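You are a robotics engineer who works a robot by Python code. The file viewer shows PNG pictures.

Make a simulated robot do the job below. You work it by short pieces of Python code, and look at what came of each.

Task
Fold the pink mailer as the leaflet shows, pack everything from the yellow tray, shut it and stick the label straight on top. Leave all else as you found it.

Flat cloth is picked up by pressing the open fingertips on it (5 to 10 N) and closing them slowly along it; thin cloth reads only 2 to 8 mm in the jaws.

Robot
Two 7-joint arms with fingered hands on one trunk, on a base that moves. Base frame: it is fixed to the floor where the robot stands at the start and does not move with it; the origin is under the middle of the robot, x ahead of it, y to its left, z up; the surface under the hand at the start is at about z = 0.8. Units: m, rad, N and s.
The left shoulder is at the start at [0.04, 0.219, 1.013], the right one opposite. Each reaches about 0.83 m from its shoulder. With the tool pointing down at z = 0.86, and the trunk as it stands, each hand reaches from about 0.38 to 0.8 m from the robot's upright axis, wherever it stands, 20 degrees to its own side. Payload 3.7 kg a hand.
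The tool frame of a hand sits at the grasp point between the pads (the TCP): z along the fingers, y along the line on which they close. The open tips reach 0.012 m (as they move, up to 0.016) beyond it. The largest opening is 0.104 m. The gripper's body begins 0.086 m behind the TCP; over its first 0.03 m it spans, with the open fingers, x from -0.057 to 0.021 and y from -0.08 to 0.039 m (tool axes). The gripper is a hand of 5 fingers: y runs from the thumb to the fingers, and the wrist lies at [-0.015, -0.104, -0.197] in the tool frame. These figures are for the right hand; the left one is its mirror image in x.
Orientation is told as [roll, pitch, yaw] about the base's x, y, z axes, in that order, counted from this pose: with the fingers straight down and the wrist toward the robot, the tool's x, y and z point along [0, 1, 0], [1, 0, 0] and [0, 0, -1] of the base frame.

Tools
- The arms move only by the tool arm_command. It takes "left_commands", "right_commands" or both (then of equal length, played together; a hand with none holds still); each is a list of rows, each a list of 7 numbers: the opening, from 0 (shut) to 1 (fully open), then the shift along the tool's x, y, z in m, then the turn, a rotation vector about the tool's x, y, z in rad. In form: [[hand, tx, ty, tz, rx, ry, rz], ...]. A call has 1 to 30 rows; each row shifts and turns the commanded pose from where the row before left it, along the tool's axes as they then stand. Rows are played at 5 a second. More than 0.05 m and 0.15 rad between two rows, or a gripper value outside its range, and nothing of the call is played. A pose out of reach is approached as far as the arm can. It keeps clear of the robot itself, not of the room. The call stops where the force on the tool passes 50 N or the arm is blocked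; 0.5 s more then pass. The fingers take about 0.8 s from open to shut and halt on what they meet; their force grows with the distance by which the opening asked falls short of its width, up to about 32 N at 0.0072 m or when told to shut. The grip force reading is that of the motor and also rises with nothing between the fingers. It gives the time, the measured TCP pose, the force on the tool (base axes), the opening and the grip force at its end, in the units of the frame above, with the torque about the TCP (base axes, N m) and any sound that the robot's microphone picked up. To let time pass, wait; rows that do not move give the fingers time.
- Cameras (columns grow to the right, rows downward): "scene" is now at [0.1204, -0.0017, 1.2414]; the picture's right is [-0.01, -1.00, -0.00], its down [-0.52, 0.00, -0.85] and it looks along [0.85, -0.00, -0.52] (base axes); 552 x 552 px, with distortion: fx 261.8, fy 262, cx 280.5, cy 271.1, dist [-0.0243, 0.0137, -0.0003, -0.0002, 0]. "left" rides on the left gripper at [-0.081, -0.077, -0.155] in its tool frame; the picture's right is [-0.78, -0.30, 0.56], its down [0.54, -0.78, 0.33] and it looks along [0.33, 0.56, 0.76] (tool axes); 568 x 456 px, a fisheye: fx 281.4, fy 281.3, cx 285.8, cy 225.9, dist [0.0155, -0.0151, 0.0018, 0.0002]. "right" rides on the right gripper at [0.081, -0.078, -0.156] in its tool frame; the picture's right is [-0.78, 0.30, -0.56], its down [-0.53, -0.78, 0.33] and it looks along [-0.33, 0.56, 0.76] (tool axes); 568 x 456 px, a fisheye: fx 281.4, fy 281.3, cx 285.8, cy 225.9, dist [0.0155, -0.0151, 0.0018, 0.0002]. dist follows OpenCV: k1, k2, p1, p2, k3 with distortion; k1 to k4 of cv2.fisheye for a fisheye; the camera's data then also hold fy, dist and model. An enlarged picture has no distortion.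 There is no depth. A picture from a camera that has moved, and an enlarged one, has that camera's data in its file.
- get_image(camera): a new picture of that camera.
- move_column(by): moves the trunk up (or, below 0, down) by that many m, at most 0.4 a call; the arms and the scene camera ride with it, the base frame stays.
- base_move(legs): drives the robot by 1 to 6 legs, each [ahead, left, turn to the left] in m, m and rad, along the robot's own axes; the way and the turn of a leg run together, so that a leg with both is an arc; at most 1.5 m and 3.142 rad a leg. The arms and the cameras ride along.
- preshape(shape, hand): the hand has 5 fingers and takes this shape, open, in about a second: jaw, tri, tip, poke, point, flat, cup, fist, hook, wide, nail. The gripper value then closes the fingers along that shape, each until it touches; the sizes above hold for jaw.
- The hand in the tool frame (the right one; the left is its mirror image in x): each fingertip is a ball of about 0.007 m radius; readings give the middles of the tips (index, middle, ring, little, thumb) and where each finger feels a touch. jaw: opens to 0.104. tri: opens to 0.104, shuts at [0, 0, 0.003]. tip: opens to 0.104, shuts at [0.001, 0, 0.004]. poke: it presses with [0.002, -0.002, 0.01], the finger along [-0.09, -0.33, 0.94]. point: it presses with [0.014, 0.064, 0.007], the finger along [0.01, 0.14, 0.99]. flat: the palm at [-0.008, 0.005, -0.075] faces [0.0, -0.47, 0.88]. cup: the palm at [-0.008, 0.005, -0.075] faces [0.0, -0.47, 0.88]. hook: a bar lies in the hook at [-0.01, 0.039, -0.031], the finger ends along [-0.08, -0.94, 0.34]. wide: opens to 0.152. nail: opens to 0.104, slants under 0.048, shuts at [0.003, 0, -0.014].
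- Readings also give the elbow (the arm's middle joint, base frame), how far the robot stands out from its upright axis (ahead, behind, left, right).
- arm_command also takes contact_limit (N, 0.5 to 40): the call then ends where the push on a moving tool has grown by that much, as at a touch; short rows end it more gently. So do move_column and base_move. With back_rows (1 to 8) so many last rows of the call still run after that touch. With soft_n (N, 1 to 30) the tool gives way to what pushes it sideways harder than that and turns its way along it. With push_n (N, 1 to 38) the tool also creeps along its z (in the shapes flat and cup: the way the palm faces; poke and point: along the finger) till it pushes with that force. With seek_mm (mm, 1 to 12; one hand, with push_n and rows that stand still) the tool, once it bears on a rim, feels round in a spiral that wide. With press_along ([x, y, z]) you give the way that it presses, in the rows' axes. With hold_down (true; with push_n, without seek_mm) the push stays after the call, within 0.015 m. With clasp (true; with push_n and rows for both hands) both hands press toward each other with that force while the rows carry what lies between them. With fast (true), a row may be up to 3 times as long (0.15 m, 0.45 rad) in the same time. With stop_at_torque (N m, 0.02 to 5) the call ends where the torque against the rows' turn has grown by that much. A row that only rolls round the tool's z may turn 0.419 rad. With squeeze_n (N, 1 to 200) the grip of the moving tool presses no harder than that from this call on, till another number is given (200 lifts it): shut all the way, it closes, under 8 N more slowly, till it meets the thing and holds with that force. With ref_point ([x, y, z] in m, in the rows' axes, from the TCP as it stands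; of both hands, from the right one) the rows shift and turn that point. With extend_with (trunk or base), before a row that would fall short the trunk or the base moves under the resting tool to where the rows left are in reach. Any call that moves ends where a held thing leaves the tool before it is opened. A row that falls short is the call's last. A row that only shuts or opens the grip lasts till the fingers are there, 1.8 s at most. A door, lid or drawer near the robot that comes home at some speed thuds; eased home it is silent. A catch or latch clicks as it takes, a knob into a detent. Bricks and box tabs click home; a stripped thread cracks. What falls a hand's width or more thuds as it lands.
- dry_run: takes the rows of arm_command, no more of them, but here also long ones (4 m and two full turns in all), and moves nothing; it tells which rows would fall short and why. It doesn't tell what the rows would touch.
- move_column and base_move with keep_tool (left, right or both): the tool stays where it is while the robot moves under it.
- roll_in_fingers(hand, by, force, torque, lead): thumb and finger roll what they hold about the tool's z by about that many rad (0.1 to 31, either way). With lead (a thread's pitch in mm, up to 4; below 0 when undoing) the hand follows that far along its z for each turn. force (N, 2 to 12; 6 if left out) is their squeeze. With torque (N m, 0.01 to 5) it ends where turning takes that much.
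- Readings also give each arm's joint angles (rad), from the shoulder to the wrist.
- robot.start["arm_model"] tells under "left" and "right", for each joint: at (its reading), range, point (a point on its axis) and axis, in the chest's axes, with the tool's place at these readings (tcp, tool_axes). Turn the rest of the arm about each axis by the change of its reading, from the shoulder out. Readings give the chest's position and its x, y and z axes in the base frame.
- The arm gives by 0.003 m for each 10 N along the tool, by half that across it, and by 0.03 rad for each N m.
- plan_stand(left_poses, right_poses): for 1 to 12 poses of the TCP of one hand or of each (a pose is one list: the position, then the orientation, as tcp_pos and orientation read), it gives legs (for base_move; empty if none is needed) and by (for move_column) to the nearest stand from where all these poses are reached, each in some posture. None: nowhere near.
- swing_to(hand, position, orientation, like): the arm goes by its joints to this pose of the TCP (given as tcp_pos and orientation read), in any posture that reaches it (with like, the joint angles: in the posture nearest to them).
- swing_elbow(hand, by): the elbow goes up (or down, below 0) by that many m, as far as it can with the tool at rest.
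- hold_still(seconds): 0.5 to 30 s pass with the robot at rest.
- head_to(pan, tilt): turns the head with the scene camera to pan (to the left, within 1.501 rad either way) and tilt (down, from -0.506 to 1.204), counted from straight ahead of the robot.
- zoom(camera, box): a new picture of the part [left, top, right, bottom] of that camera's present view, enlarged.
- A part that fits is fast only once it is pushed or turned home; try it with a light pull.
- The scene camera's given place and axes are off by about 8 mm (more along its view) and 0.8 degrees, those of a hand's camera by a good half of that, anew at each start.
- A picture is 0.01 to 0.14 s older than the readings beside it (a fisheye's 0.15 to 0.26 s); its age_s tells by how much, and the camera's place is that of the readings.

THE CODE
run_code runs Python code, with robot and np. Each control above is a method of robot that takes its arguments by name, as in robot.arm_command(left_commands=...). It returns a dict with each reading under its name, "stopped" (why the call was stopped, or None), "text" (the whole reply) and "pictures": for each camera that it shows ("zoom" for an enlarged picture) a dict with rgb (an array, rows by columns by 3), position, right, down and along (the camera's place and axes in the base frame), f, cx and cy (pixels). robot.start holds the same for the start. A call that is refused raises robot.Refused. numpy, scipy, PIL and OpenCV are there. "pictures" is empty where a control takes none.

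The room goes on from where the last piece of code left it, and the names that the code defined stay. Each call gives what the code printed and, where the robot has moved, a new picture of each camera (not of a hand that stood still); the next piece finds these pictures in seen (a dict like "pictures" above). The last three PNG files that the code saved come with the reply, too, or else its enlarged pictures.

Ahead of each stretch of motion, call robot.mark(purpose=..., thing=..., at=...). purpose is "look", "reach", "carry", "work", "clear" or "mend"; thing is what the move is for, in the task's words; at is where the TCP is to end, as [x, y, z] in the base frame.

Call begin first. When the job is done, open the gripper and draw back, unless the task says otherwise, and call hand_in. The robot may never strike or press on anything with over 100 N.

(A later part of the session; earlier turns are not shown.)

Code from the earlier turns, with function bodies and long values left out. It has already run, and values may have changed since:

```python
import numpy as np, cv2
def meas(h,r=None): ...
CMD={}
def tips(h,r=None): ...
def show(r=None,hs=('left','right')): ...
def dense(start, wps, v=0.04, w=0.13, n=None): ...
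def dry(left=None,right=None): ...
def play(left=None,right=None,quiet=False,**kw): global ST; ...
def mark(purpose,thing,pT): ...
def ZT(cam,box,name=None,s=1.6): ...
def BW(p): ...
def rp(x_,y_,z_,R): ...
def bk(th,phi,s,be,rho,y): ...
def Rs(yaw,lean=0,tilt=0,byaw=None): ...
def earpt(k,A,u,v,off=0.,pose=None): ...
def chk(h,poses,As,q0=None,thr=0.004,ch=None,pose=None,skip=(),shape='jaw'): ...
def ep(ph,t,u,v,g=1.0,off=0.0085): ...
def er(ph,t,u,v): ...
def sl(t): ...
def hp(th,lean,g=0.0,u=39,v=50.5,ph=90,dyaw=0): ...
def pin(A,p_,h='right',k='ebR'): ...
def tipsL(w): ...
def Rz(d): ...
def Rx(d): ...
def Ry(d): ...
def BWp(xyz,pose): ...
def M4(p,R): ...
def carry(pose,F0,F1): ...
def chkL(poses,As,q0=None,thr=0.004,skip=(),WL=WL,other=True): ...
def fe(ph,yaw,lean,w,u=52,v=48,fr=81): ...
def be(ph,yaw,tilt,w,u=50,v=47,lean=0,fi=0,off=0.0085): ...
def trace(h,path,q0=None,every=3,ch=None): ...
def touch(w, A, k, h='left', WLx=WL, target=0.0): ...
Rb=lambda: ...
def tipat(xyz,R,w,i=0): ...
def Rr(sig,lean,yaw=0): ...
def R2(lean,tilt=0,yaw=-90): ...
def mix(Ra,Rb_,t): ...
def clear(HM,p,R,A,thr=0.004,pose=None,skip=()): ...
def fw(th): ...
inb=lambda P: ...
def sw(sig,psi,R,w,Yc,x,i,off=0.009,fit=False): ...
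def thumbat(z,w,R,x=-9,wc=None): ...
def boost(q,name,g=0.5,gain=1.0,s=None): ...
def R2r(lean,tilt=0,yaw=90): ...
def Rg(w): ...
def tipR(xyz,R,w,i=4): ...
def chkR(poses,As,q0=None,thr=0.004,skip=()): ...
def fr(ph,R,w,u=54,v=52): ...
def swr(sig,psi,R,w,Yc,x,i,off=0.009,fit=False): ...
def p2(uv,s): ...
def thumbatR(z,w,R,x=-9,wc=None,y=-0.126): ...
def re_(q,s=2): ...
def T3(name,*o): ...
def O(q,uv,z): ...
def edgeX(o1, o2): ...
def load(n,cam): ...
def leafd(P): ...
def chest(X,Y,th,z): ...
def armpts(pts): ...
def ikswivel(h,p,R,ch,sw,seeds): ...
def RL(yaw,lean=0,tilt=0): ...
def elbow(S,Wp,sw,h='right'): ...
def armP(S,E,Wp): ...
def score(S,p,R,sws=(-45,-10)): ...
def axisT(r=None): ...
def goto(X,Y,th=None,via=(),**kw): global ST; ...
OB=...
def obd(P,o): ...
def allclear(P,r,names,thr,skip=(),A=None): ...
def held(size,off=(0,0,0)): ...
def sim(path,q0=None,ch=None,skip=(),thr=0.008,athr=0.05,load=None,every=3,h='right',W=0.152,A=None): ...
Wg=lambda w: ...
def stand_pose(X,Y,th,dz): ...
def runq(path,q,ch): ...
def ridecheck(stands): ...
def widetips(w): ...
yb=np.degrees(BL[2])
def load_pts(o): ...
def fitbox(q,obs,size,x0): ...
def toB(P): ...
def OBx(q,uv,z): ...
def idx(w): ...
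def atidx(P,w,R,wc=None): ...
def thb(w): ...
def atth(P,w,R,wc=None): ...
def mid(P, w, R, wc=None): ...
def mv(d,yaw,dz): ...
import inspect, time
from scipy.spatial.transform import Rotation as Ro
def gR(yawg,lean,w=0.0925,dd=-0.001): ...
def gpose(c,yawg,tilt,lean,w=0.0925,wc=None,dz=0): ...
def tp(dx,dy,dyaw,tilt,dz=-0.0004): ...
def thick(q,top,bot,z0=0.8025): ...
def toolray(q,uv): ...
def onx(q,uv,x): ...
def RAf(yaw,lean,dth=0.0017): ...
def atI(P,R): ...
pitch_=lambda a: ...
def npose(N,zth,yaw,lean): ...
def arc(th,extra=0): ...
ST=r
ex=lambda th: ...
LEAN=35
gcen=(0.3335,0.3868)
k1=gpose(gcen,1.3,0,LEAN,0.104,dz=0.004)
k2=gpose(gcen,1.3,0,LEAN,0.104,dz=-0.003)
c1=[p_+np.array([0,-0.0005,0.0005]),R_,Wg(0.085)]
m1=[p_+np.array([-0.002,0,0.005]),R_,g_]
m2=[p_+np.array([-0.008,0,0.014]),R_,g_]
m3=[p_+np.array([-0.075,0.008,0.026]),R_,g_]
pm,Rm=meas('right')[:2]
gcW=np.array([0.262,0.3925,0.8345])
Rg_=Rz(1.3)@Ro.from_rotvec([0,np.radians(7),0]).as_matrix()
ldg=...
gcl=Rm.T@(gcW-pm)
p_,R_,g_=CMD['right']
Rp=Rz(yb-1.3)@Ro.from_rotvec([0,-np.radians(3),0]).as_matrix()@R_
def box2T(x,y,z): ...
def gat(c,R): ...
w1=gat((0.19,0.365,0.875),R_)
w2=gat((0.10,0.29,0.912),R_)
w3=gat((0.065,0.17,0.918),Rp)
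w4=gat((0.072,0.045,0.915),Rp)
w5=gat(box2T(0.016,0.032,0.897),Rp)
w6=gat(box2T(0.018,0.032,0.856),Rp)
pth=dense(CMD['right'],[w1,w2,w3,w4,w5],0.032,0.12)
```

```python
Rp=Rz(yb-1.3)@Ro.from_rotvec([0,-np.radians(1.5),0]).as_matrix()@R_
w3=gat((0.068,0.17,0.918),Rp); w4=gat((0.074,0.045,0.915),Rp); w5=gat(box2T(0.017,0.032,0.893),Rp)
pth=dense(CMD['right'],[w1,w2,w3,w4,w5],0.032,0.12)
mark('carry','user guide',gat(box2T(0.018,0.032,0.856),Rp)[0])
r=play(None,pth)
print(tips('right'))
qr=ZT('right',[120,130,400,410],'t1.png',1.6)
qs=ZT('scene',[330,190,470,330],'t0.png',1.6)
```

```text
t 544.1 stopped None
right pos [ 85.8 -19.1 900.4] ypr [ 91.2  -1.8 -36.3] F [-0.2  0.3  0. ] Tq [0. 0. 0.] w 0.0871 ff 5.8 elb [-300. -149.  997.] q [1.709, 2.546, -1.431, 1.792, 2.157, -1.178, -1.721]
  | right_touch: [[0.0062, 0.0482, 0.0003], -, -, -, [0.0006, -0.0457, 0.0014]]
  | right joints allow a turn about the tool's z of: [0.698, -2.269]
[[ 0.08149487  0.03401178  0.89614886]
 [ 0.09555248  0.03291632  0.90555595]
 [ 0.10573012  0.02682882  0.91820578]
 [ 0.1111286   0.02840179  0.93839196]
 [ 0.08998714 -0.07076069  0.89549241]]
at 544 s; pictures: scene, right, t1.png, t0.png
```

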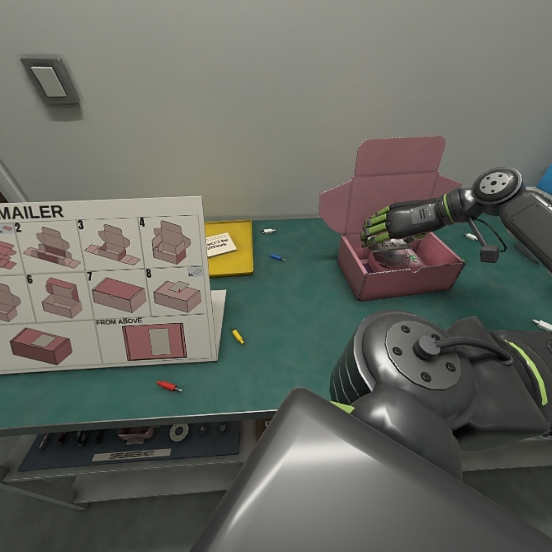

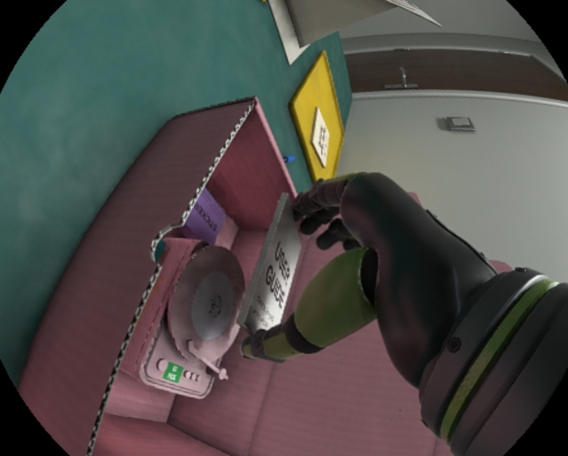

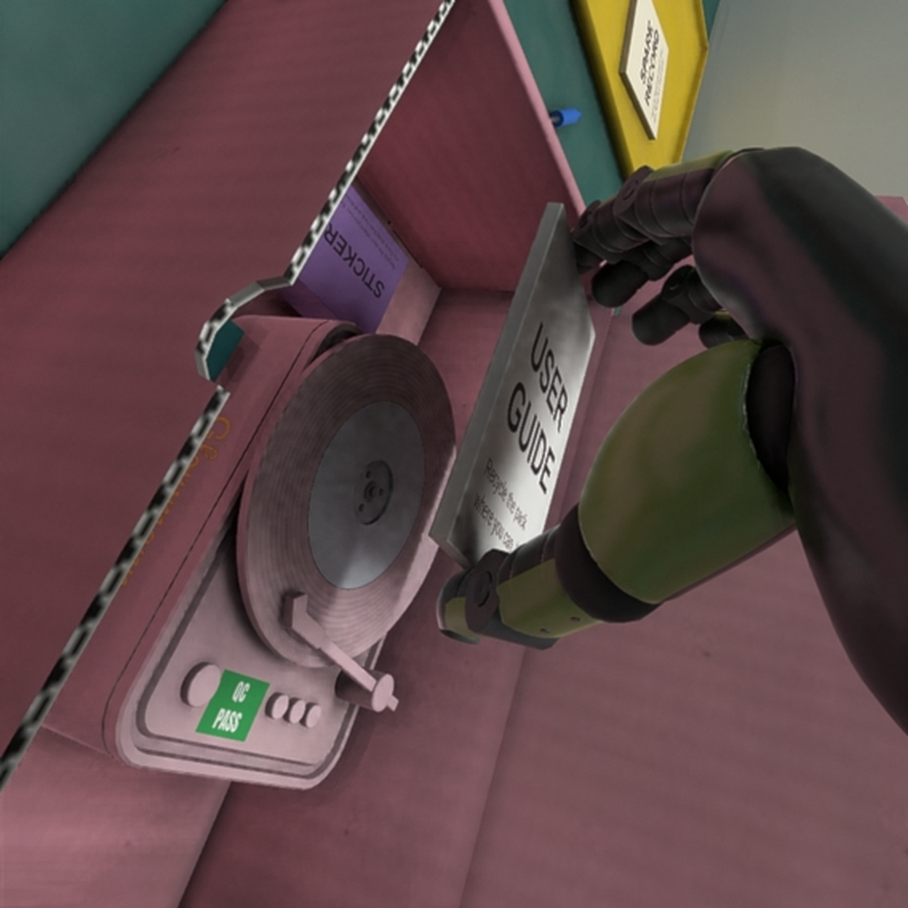

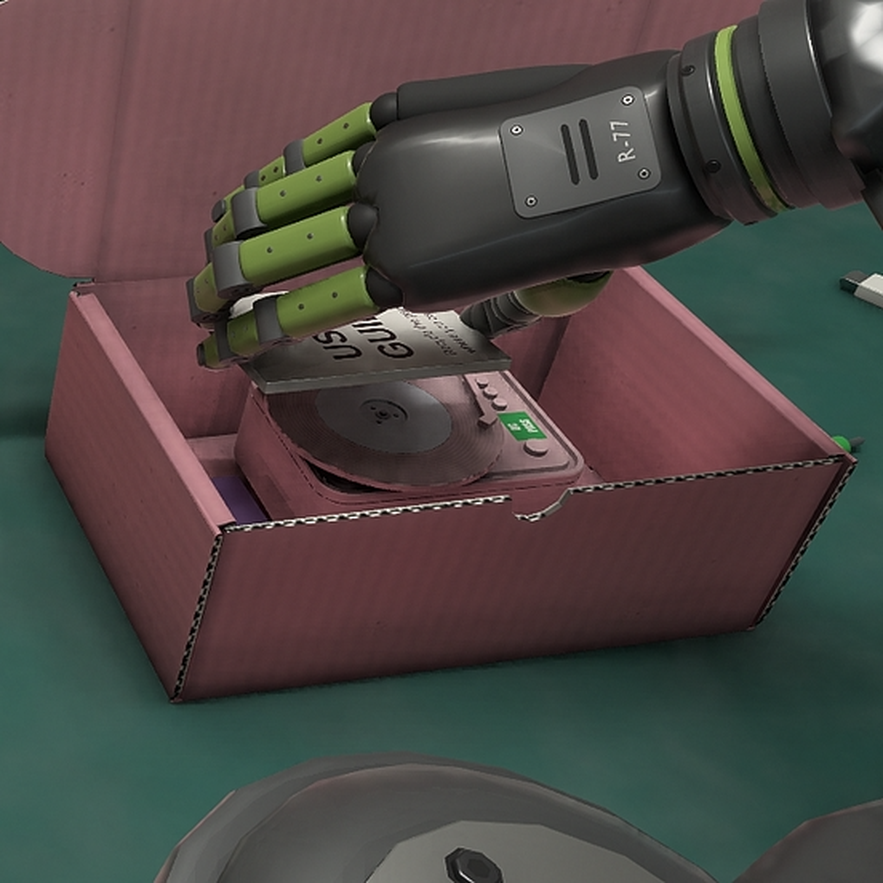

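```python
def T3b(n,*obs):
    P=T3(n,*obs); 
    try: print('   box',(np.array(toB(P))*1000).round(1))
    except Exception as e: print(e)
T3b('spindle',(qr,(373,491)),(qs,(384,413)))
T3b('head',(qr,(297,607)),(qs,(488,418)))
T3b('knob',(qr,(204,684)),(qs,(536,446)))
T3b('g nl',(qr,(563,204)),(qs,(266,383)))
T3b('g nr',(qr,(446,539)),(qs,(509,360)))
print('platter',[OBx(qr,uv,0.848) for uv in [(385,335),(238,540),(310,667),(456,430)]])
print('arm',[OBx(qr,uv,0.855) for uv in [(297,607),(330,650),(384,690)]])
```

```text
spindle [ 93.7 -47.1 849.1] [0.7 0.7]
   box [ 20500.   2600. 849100.]
head [ 80.4 -83.  853.5] [0.3 0.3]
   box [  5000. -32400. 853500.]
knob [  74.9 -103.6  842.7] [0.8 0.8]
   box [ -1800. -52600. 842700.]
g nl [ 52.4  28.4 899.5] [0.5 0.5]
   box [-15900.  80500. 899500.]
g nr [ 58.8 -66.2 898.6] [0.5 0.5]
   box [-15600. -14300. 898600.]
platter [[-0.9, 42.2, 848.0], [-17.1, -24.1, 848.0], [27.3, -43.3, 848.0], [54.6, 37.8, 848.0]]
arm [[3.5, -32.5, 855.0], [22.9, -38.5, 855.0], [55.3, -43.1, 855.0]]
at 544 s; pictures: none, as the robot has not moved
```

```python
p_,R_,g_=CMD['right']
n1=[p_+np.array([0.001,-0.0005,-0.030]),R_,g_]; n2=[p_+np.array([0.001,-0.0005,-0.044]),R_,g_]
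r=play(None,dense(CMD['right'],[n1],0.011,0.1),quiet=True)
r=play(None,dense(n1,[n2],0.003,0.1),contact_limit=1.5)
print(tips('right'))
qr=ZT('right',[120,130,400,410],'t1.png',1.6)
```

```text
t 546.6 stopped stopped in row 5 (right hand): the force on the tool changed by as much as was asked; the commanded pose now lies on the row's line, as far along as the tool got
right pos [ 87.6 -19.8 863.3] ypr [ 91.3  -1.7 -36.5] F [1.3 0.1 0.1] Tq [-0.08  0.01  0.  ] w 0.0859 ff 6.2 elb [-294. -135.  948.] q [1.909, 2.559, -1.513, 1.792, 1.998, -1.25, -1.712]
  | right_touch: [[0.0054, 0.0479, 0.0017], -, -, -, [0.0006, -0.0488, 0.0034]]
  | right joints allow a turn about the tool's z of: [0.0, -2.269]
  | stopped in row 5 (right hand): the force on the tool changed by as much as was asked; the commanded pose now lies on the row's line, as far along as the tool got
[[ 0.08316875  0.03330694  0.85893298]
 [ 0.09719866  0.03224245  0.86838489]
 [ 0.10734325  0.02618865  0.88107736]
 [ 0.11267885  0.02780551  0.90127679]
 [ 0.0917577  -0.07145883  0.858505  ]]
at 547 s; pictures: scene, right, t1.png
```

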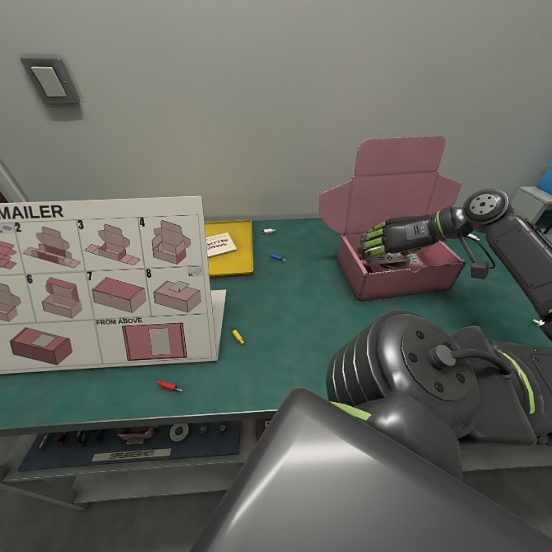

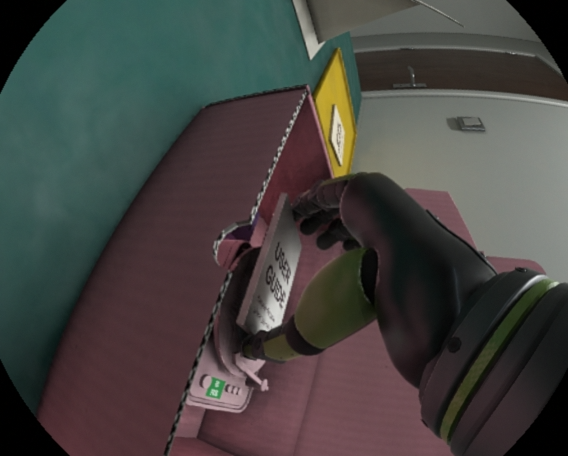

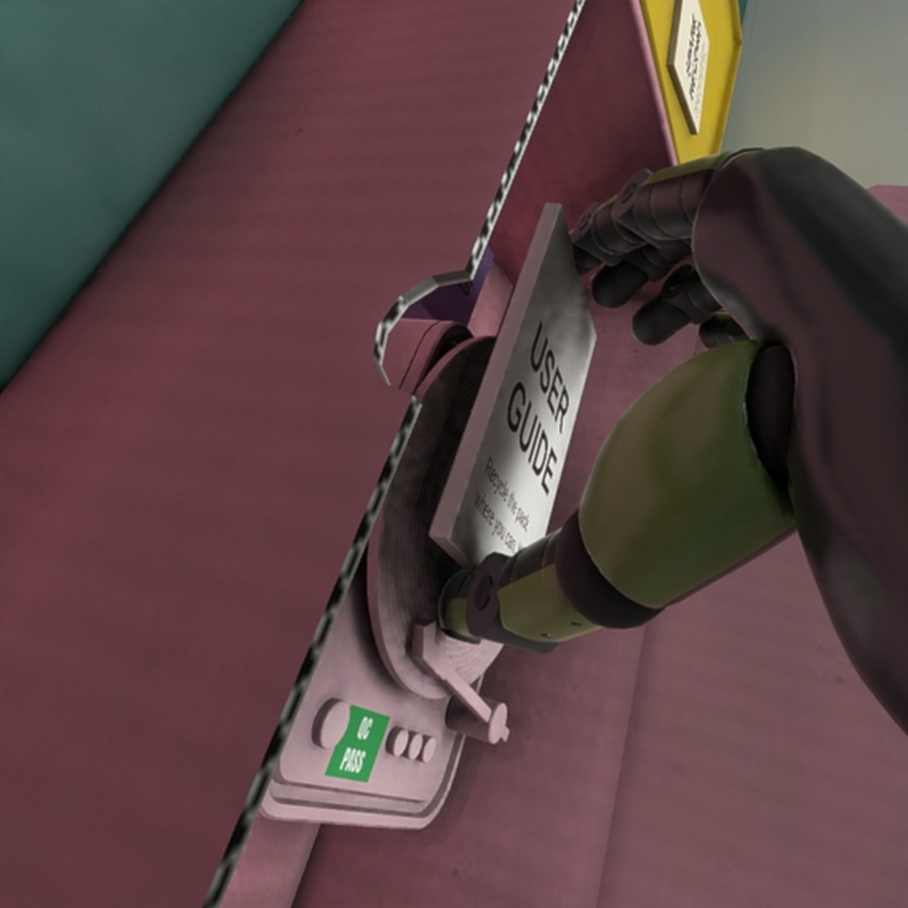

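```python
p_,R_,g_=CMD['right']
RC=(0.2445,0.411); RYAW=19.5; LEAN=34
o1=[p_+np.array([0,0.001,0.0005]),R_,Wg(0.098)]; o2=[p_+np.array([0,0.002,0.001]),R_,Wg(0.104)]
o3=[p_+np.array([-0.002,0.002,0.018]),R_,Wg(0.104)]; o4=[p_+np.array([-0.008,0.012,0.048]),R_,Wg(0.104)]
o5=[np.array([0.07,0.17,0.92]),R_,Wg(0.106)]; o6=[np.array([0.11,0.29,0.905]),gR(8,35),Wg(0.108)]
o7=gpose(RC,RYAW,0,LEAN,0.109,dz=0.034); o8=gpose(RC,RYAW,0,LEAN,0.109,dz=0.018)
pth=dense(o2,[o3,o4],0.018,0.12)+dense(o4,[o5,o6,o7,o8],0.036,0.12)
OB['guide']=(tuple(box2T(0.019,0.032,0.8505)),yb,(0.035,0.047,0.0023))
print(len(pth)); sim(pth+[gpose(RC,RYAW,0,LEAN,0.109)],every=4,skip=('table',),athr=0.02,thr=0.005)
mark('clear','user guide',o4[0])
r=play(None,[o1,o2]+pth[:3],quiet=True)
show(hs=('right',))
qs=ZT('scene',[330,190,470,330],'t0.png',1.6)
```

```text
18
0 [ 85 -17 880] [ 1.89  2.54 -1.47  1.8   2.01 -1.26 -1.68] e0 [-297 -142  954]   
4 [ 72  62 917] [ 1.81  2.5  -1.4   2.05  1.97 -1.15 -1.38] e0 [-287 -146  975]   
8 [ 73 197 919] [ 1.72  2.24 -1.42  2.27  1.68 -0.94 -0.87] e0 [-207 -135 1007]   
12 [133 320 899] [ 1.65  1.77 -1.51  2.03  1.51 -0.82 -0.7 ] e0 [ -83  -62 1028]   
16 [244 409 857] [ 1.53  1.34 -1.54  1.38  1.88 -0.74 -1.24] e0 [  -8   51 1028]   
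18 [247 411 814] [ 1.43  1.32 -1.55  1.34  1.97 -0.65 -1.36] e0 [  -5   57 1018] {'record': 'index3 3'}  
t 548.0 stopped None
right pos [ 79.3  -7.9 910.6] ypr [ 91.4  -1.7 -36.4] F [-0.1 -0.3  0.4] Tq [0. 0. 0.] w 0.1053 ff 0.1 elb [-295. -140.  967.] q [1.84, 2.534, -1.377, 1.841, 2.042, -1.288, -1.599]
  | right joints allow a turn about the tool's z of: [0.698, -2.269]
at 548 s; pictures: scene, right, t0.png
```

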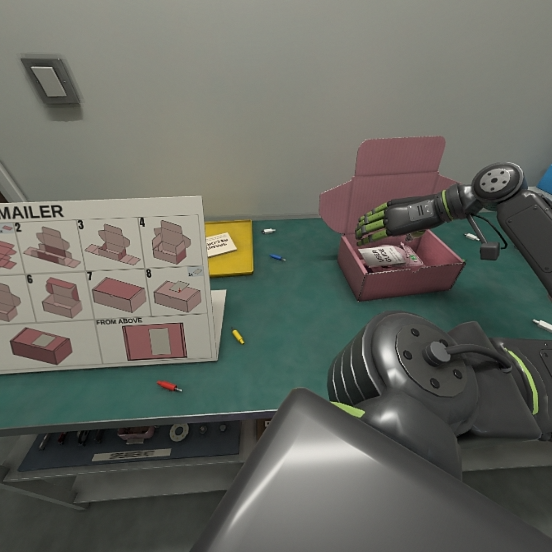

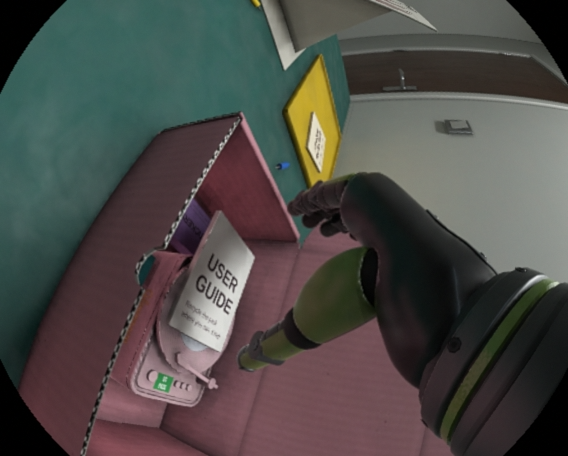

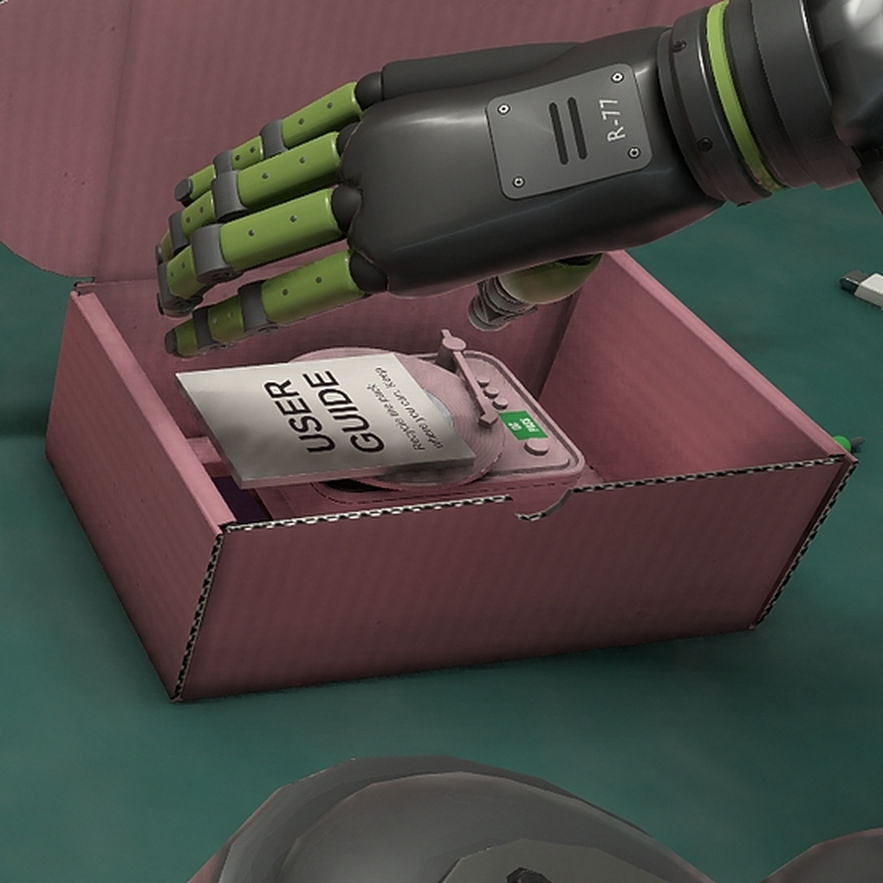

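```python
print('guide',[OBx(qs,uv,0.854) for uv in [(175,374),(393,354),(474,457),(242,479)]])
mark('reach','spare record',gpose(RC,RYAW,0,LEAN,0.109)[0])
r=play(None,pth[3:])
print(tips('right')); print(ST['right_fingertips'])
qr=ZT('right',[160,130,380,400],'t1.png',1.6)
qs=ZT('scene',[195,205,275,285],'t0.png',1.6)
```

```text
guide [[52.0, 79.8, 854.0], [50.9, -15.0, 854.0], [-18.2, -13.4, 854.0], [-16.5, 79.9, 854.0]]
t 552.2 stopped None
right pos [248.  412.5 830.4] ypr [107.1  -1.7 -34.1] F [ 0.2 -0.9  1. ] Tq [ 0.01 -0.03  0.  ] w 0.1057 ff 0.1 elb [  -5.   53. 1019.] q [1.405, 1.33, -1.454, 1.358, 1.908, -0.705, -1.311]
  | right joints allow a turn about the tool's z of: [0.349, -2.269]
[[0.22748689 0.46793835 0.8268448 ]
 [0.24049259 0.47354895 0.83606124]
 [0.25193711 0.47774556 0.8484294 ]
 [0.25367621 0.47480179 0.87339437]
 [0.26732313 0.35414899 0.82765519]]
[[0.0057, 0.0589, 0.0025], [-0.0111, 0.0607, 0.0028], [-0.0281, 0.0617, -0.0006], [-0.0428, 0.0591, -0.0209], [-0.0005, -0.0615, 0.0015]]
at 552 s; pictures: scene, right, t1.png, t0.png
```

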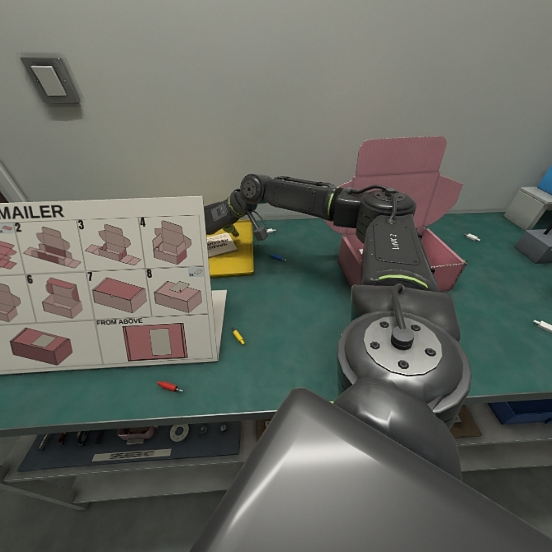

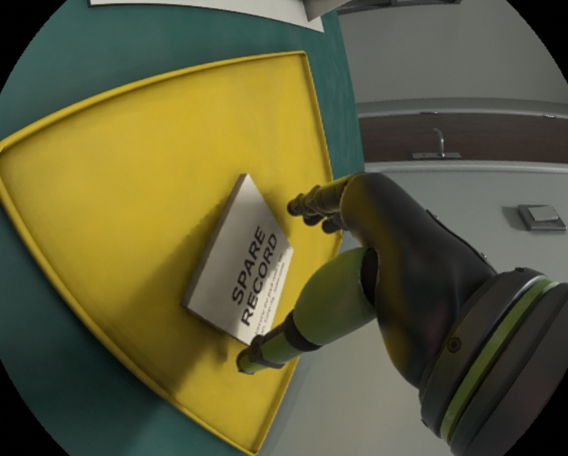

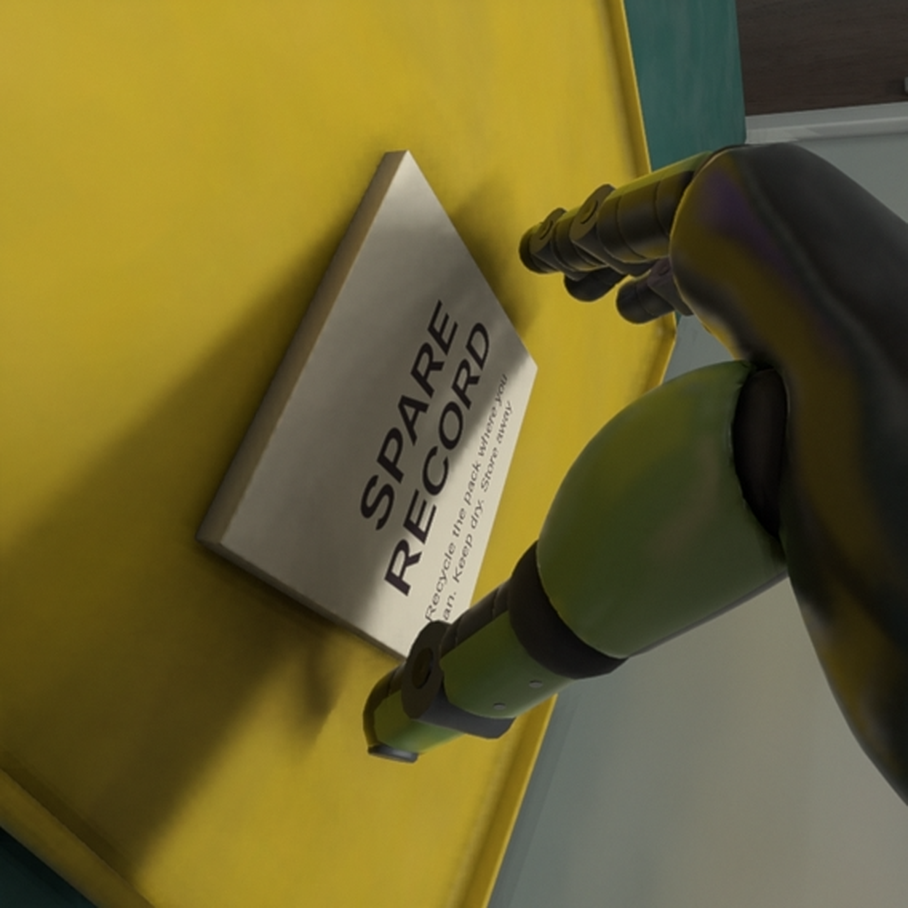

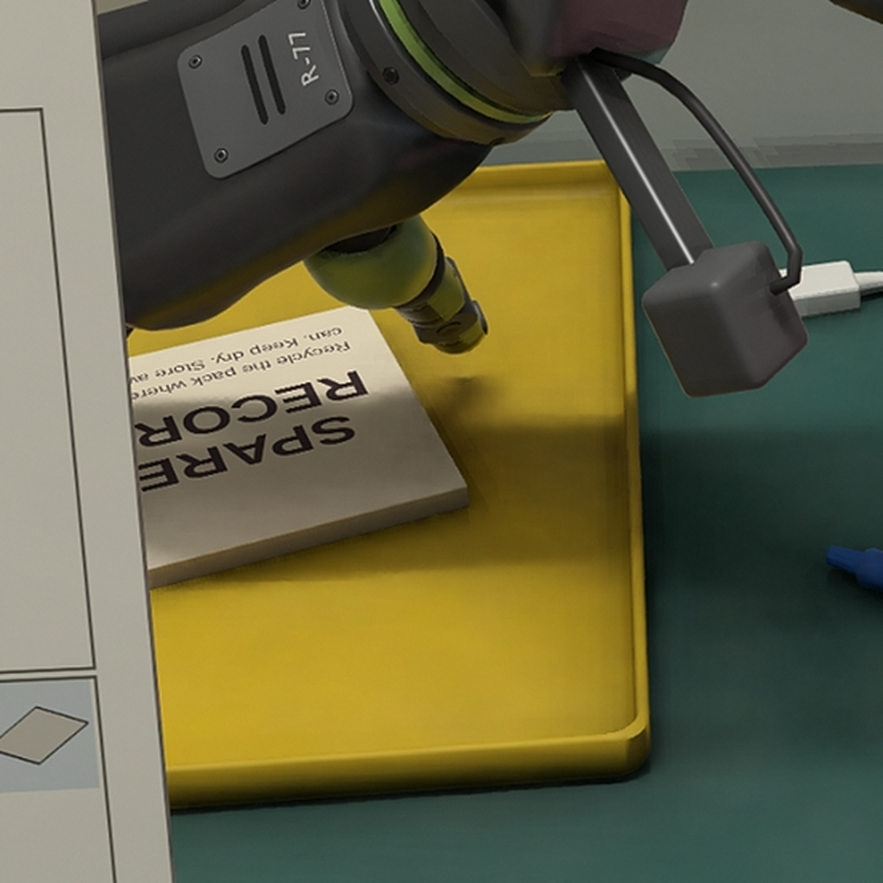

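```python
Cn=np.array([O(qr,uv,0.809)[:2] for uv in [(408,151),(220,544),(538,368)]]); print(Cn, O(qr,(407,657),0.809))
print(O(qs,(467,487),0.809),O(qs,(368,308),0.809))
cen=(Cn[1]+Cn[2])/2; print('centre',cen)
u=Rz(19)[:2,:2]
for k in (0,1,4): print(k,(u.T@(tips('right')[k][:2]*1000-cen)).round(1))
print([(u.T@(c-cen)).round(1) for c in Cn])
```

```text
[[183.4 439.9]
 [215.6 347.9]
 [276.2 473.4]] [285.6 372.8 809. ]
[214.2 349.5 809. ] [303.4 380.6 809. ]
centre [245.9  410.65]
0 [ 1.2 60.2]
1 [15.4 61.2]
4 [  1.9 -60.4]
[array([-49.6,  48. ]), array([-49.1, -49.5]), array([49.1, 49.5])]
at 552 s; pictures: none, as the robot has not moved
```

```python
RC=(0.2432,0.4102)
k1=gpose(RC,RYAW,0,LEAN,0.109,dz=0.004); k2=gpose(RC,RYAW,0,LEAN,0.109,dz=-0.004)
r=play(None,dense(CMD['right'],[k1],0.005,0.1)+dense(k1,[k2],0.002,0.1),contact_limit=1.3)
print(tips('right'))
p_,R_,g_=CMD['right']
c1=[p_+np.array([0,0,-0.0002]),R_,Wg(0.089)]
r=play(None,[c1,c1],squeeze_n=6)
print(tips('right')); print(ST['right_fingertips'])
qr=ZT('right',[200,150,380,400],'t1.png',1.6)
```

```text
t 554.2 stopped stopped in row 7 (right hand): the force on the tool changed by as much as was asked; the commanded pose now lies on the row's line, as far along as the tool got
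right pos [244.6 409.8 814. ] ypr [107.1  -1.7 -34.1] F [ 0.8 -0.6  0.4] Tq [-0.02 -0.02 -0.01] w 0.1094 ff 0.0 elb [  -6.   56. 1012.] q [1.361, 1.337, -1.456, 1.368, 1.923, -0.661, -1.33]
  | right_touch: [[0.0096, 0.0607, 0.0075], -, -, -, -]
  | right joints allow a turn about the tool's z of: [0.349, -2.269]
  | stopped in row 7 (right hand): the force on the tool changed by as much as was asked; the commanded pose now lies on the row's line, as far along as the tool got
[[0.22294463 0.46556836 0.81137316]
 [0.23708237 0.47082308 0.81966124]
 [0.24852689 0.47501969 0.8320294 ]
 [0.25026599 0.47207592 0.85699437]
 [0.26262163 0.35173336 0.81207149]]
t 555.3 stopped None
right pos [245.6 409.3 814.7] ypr [107.3  -1.7 -34.2] F [ 0.  -1.   3.8] Tq [-0.02  0.02 -0.02] w 0.092 ff 5.9 elb [  -6.   52. 1014.] q [1.36, 1.337, -1.454, 1.368, 1.925, -0.66, -1.332]
  | right_touch: [[0.0068, 0.0524, 0.0049], -, -, -, [0.0008, -0.0521, 0.0046]]
  | right joints allow a turn about the tool's z of: [0.349, -2.269]
[[0.22681356 0.46094689 0.81088692]
 [0.24108462 0.46095746 0.81882271]
 [0.25187498 0.46183588 0.83150209]
 [0.2519558  0.4705159  0.85701622]
 [0.26364865 0.35818485 0.81159393]]
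[[0.0052, 0.0548, 0.003], [-0.0106, 0.0508, 0.004], [-0.0265, 0.0488, -0.0006], [-0.0429, 0.0578, -0.02], [-0.0008, -0.0542, 0.0024]]
at 555 s; pictures: scene, right, t1.png
```

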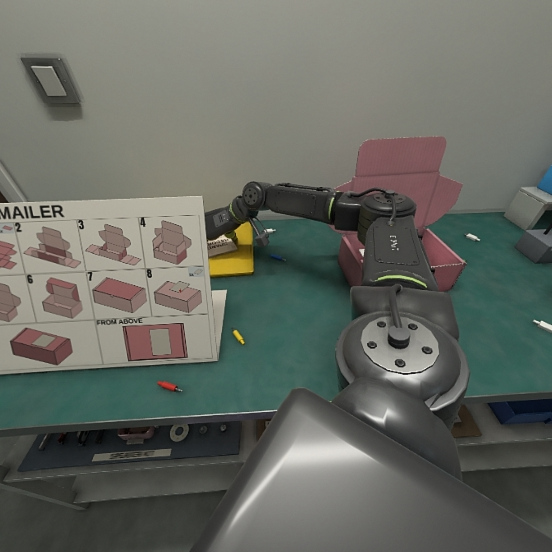

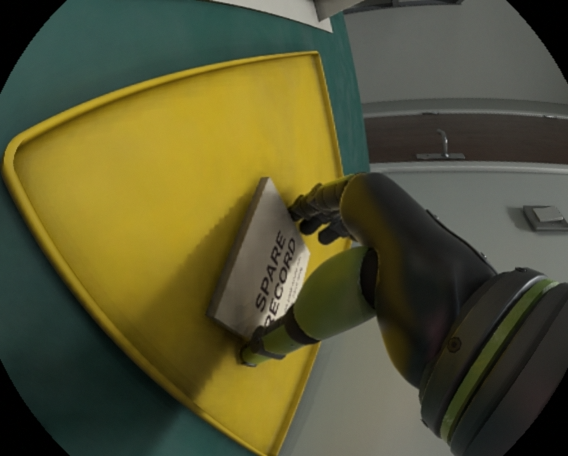

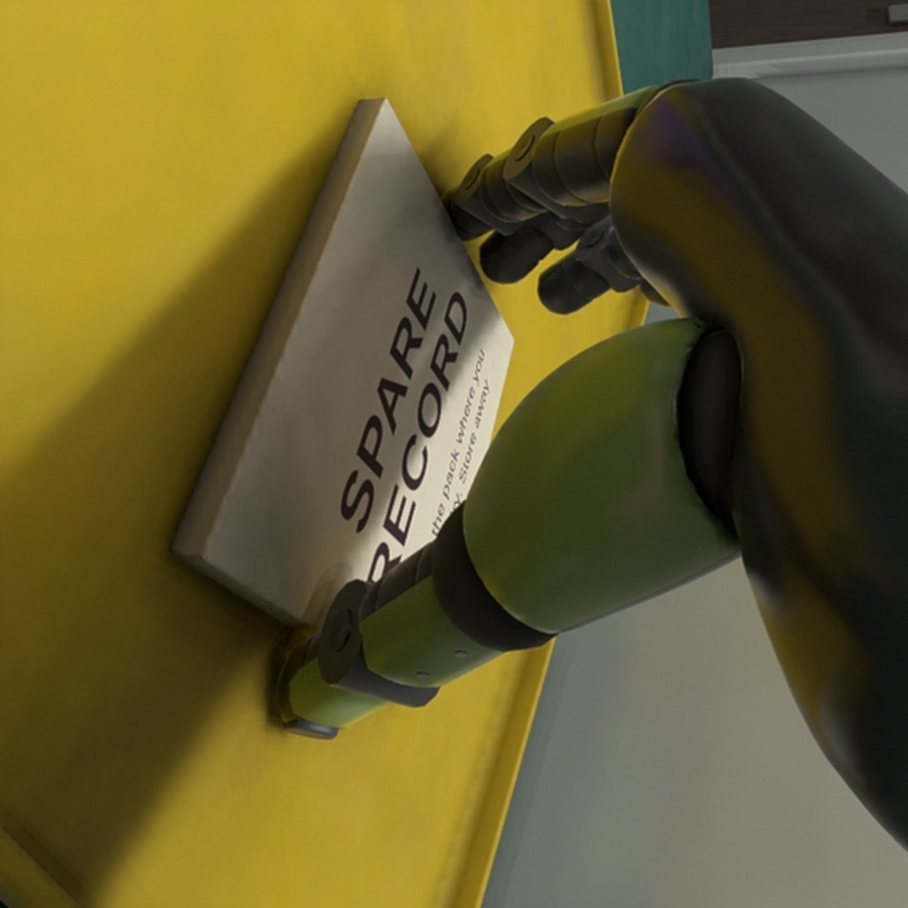

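```python
p_,R_,g_=CMD['right']
m=[[p_+np.array(d),R_,g_] for d in [(0,0,0.004),(0,0,0.010),(-0.004,-0.002,0.016),(-0.016,-0.006,0.021),(-0.030,-0.010,0.024),(-0.044,-0.014,0.026)]]
mark('carry','spare record',(0.089,-0.03,0.866))
r=play(None,m)
print(tips('right')); print(ST['right_fingertips'])
qr=ZT('right',[200,150,380,400],'t1.png',1.6)
qs=ZT('scene',[195,205,275,285],'t0.png',1.6)
```

```text
t 557.1 stopped None
right pos [201.1 394.5 838.6] ypr [107.1  -1.6 -34.1] F [-0.2  0.3 -0.5] Tq [ 0.03 -0.01 -0.01] w 0.0896 ff 5.7 elb [ -21.   17. 1022.] q [1.395, 1.47, -1.443, 1.625, 1.772, -0.672, -1.115]
  | right_touch: [[0.0067, 0.0495, 0.0026], -, -, -, [0.0007, -0.0482, 0.0019]]
  | right joints allow a turn about the tool's z of: [0.349, -2.618]
[[0.18268492 0.44501153 0.83400402]
 [0.19706776 0.4449956  0.84284617]
 [0.20891418 0.44577736 0.85495943]
 [0.20763636 0.45582594 0.88083535]
 [0.21845516 0.34349346 0.83427262]]
[[0.0057, 0.0535, 0.0035], [-0.0107, 0.0495, 0.0038], [-0.0271, 0.0471, 0.0002], [-0.0429, 0.0578, -0.02], [0.0003, -0.054, 0.0032]]
at 557 s; pictures: scene, right, t1.png, t0.png
```

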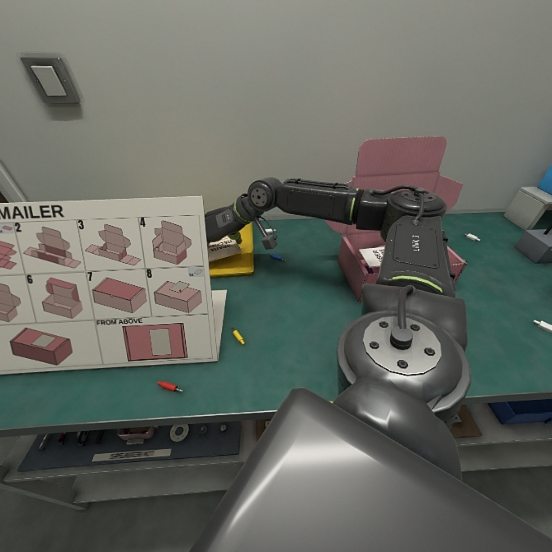

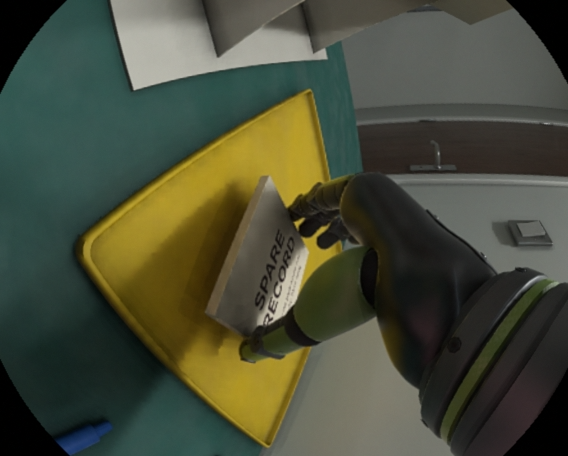

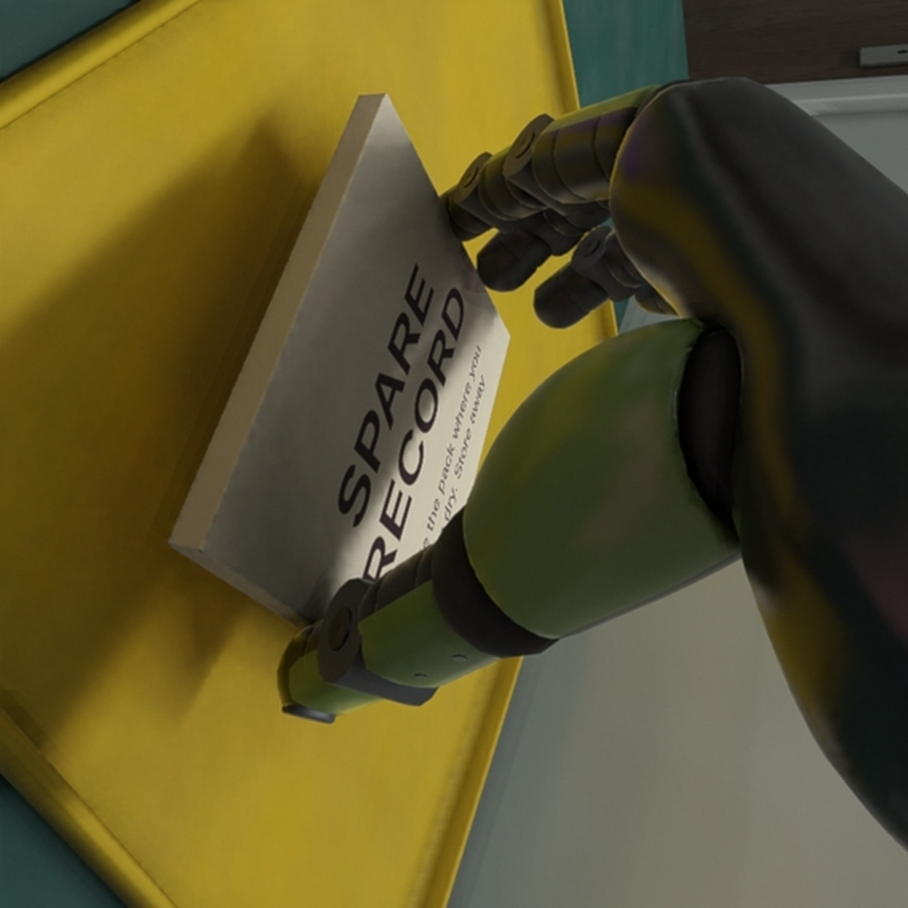

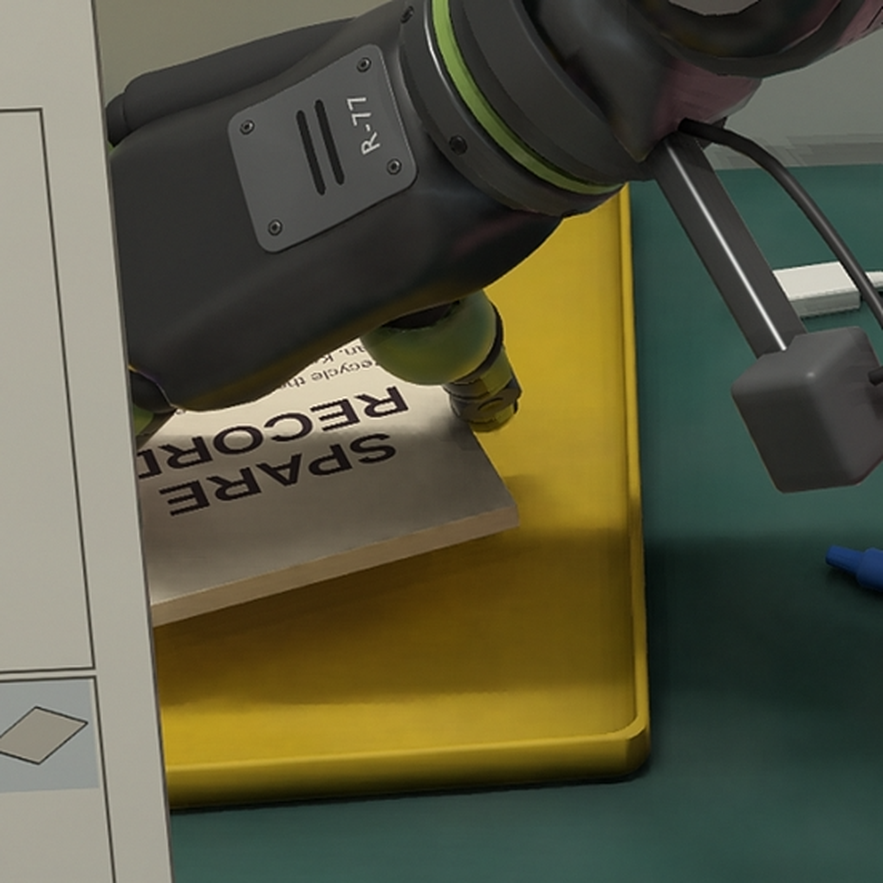

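```python
pm,Rm=meas('right')[:2]; p_,R_,g_=CMD['right']
tt=tips('right'); rcW=(tt[0]+tt[4])/2+np.array([0,0,-0.0042])
ldr=np.array([Rm.T@(rcW+Rz(19.3)@np.array([x,y,z])-pm) for x in np.linspace(-.049,.049,7) for y in np.linspace(-.049,.049,7) for z in (-.0033,.0033)])
gcl=Rm.T@(rcW-pm)
Rp=Rz(yb-19.3)@R_
w1=gat((0.165,0.36,0.868),Rz(-3)@R_); w2=gat((0.098,0.285,0.908),Rz(-8)@R_); w3=gat((0.062,0.17,0.915),Rz(-13)@R_); w4=gat((0.068,0.04,0.912),Rp); w5=gat(box2T(0.010,0.016,0.896),Rp); w5b=gat(box2T(0.012,0.016,0.872),Rp); w6=gat(box2T(0.012,0.016,0.857),Rp)
pth=dense(CMD['right'],[w1,w2,w3,w4,w5],0.028,0.12)+dense(w5,[w5b],0.012,0.1)
print(len(pth)); sim(pth+[w6],every=5,skip=('table','record'),athr=0.025,thr=0.009,load=ldr)
print(dry(None,pth+[w6]))
```

```text
21
0 [186 381 857] [ 1.42  1.53 -1.42  1.71  1.72 -0.71 -1.03] e0 [ -32   -1 1027]   
5 [101 289 916] [ 1.5   1.92 -1.32  2.14  1.66 -0.85 -0.77] e0 [-115  -91 1040]   
10 [ 63 157 924] [ 1.64  2.35 -1.35  2.22  1.91 -0.97 -1.09] e0 [-242 -145 1019]   
15 [ 71  19 918] [ 1.75  2.53 -1.36  1.91  2.08 -1.23 -1.52] e0 [-295 -148  989]   
20 [ 85 -34 881] [ 1.81  2.53 -1.45  1.72  2.08 -1.29 -1.72] e0 [-293 -146  972]   
21 [ 85 -34 866] [ 1.83  2.54 -1.5   1.73  2.07 -1.27 -1.75] e0 [-295 -144  965] {'guide': 'index3 1', 'platter': 'thumb3 5', 'tonearm': 'thumb3 -1'}  {'guide': 'load 1', 'platter': 'load 5', 'tonearm': 'load -3'}
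every row is in reach
right fingertips at the last pose, as now bent (base frame): [[0.724, -0.113, 0.86], [0.736, -0.122, 0.87], [0.746, -0.127, 0.882], [0.751, -0.118, 0.908], [0.697, -0.217, 0.862]]
at 557 s; pictures: scene
```

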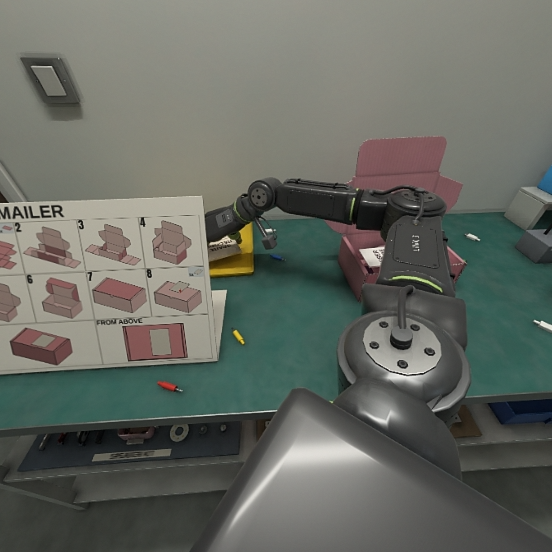

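```python
w6=gat(box2T(0.012,0.016,0.8595),Rp)
mark('carry','spare record',w6[0])
r=play(None,pth)
if r['stopped'] is None:
    r=play(None,dense(w5b,[w6],0.004,0.1),contact_limit=1.5)
print(tips('right'))
qr=ZT('right',[120,130,400,410],'t1.png',1.6)
qs=ZT('scene',[330,190,470,330],'t0.png',1.6)
```

```text
t 562.6 stopped None
right pos [ 85.4 -35.6 881. ] ypr [ 91.9  -1.7 -34.2] F [ 0.2 -0.5 -0.3] Tq [ 0.02 -0.   -0.03] w 0.0906 ff 5.5 elb [-290. -147.  973.] q [1.82, 2.527, -1.457, 1.719, 2.079, -1.295, -1.733]
  | right_touch: [[0.0066, 0.0485, 0.0033], -, -, -, [0.0016, -0.0477, 0.0038]]
  | right joints allow a turn about the tool's z of: [0.175, -2.094]
t 563.9 stopped None
right pos [ 86.1 -36.8 866.8] ypr [ 91.9  -1.7 -34.2] F [ 0.  -0.1 -0.2] Tq [ 0.02 -0.    0.03] w 0.0903 ff 5.3 elb [-293. -144.  965.] q [1.84, 2.536, -1.496, 1.719, 2.065, -1.278, -1.752]
  | right_touch: [[0.0065, 0.0489, 0.0033], -, -, -, [0.0007, -0.0481, 0.0031]]
  | right joints allow a turn about the tool's z of: [0.175, -2.094]
[[ 0.08159928  0.01672635  0.86225492]
 [ 0.09572582  0.0140059   0.87194513]
 [ 0.10671639  0.01003978  0.88307201]
 [ 0.11014287  0.0196202   0.90863066]
 [ 0.08939551 -0.0916387   0.86283433]]
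at 564 s; pictures: scene, right, t1.png, t0.png
```

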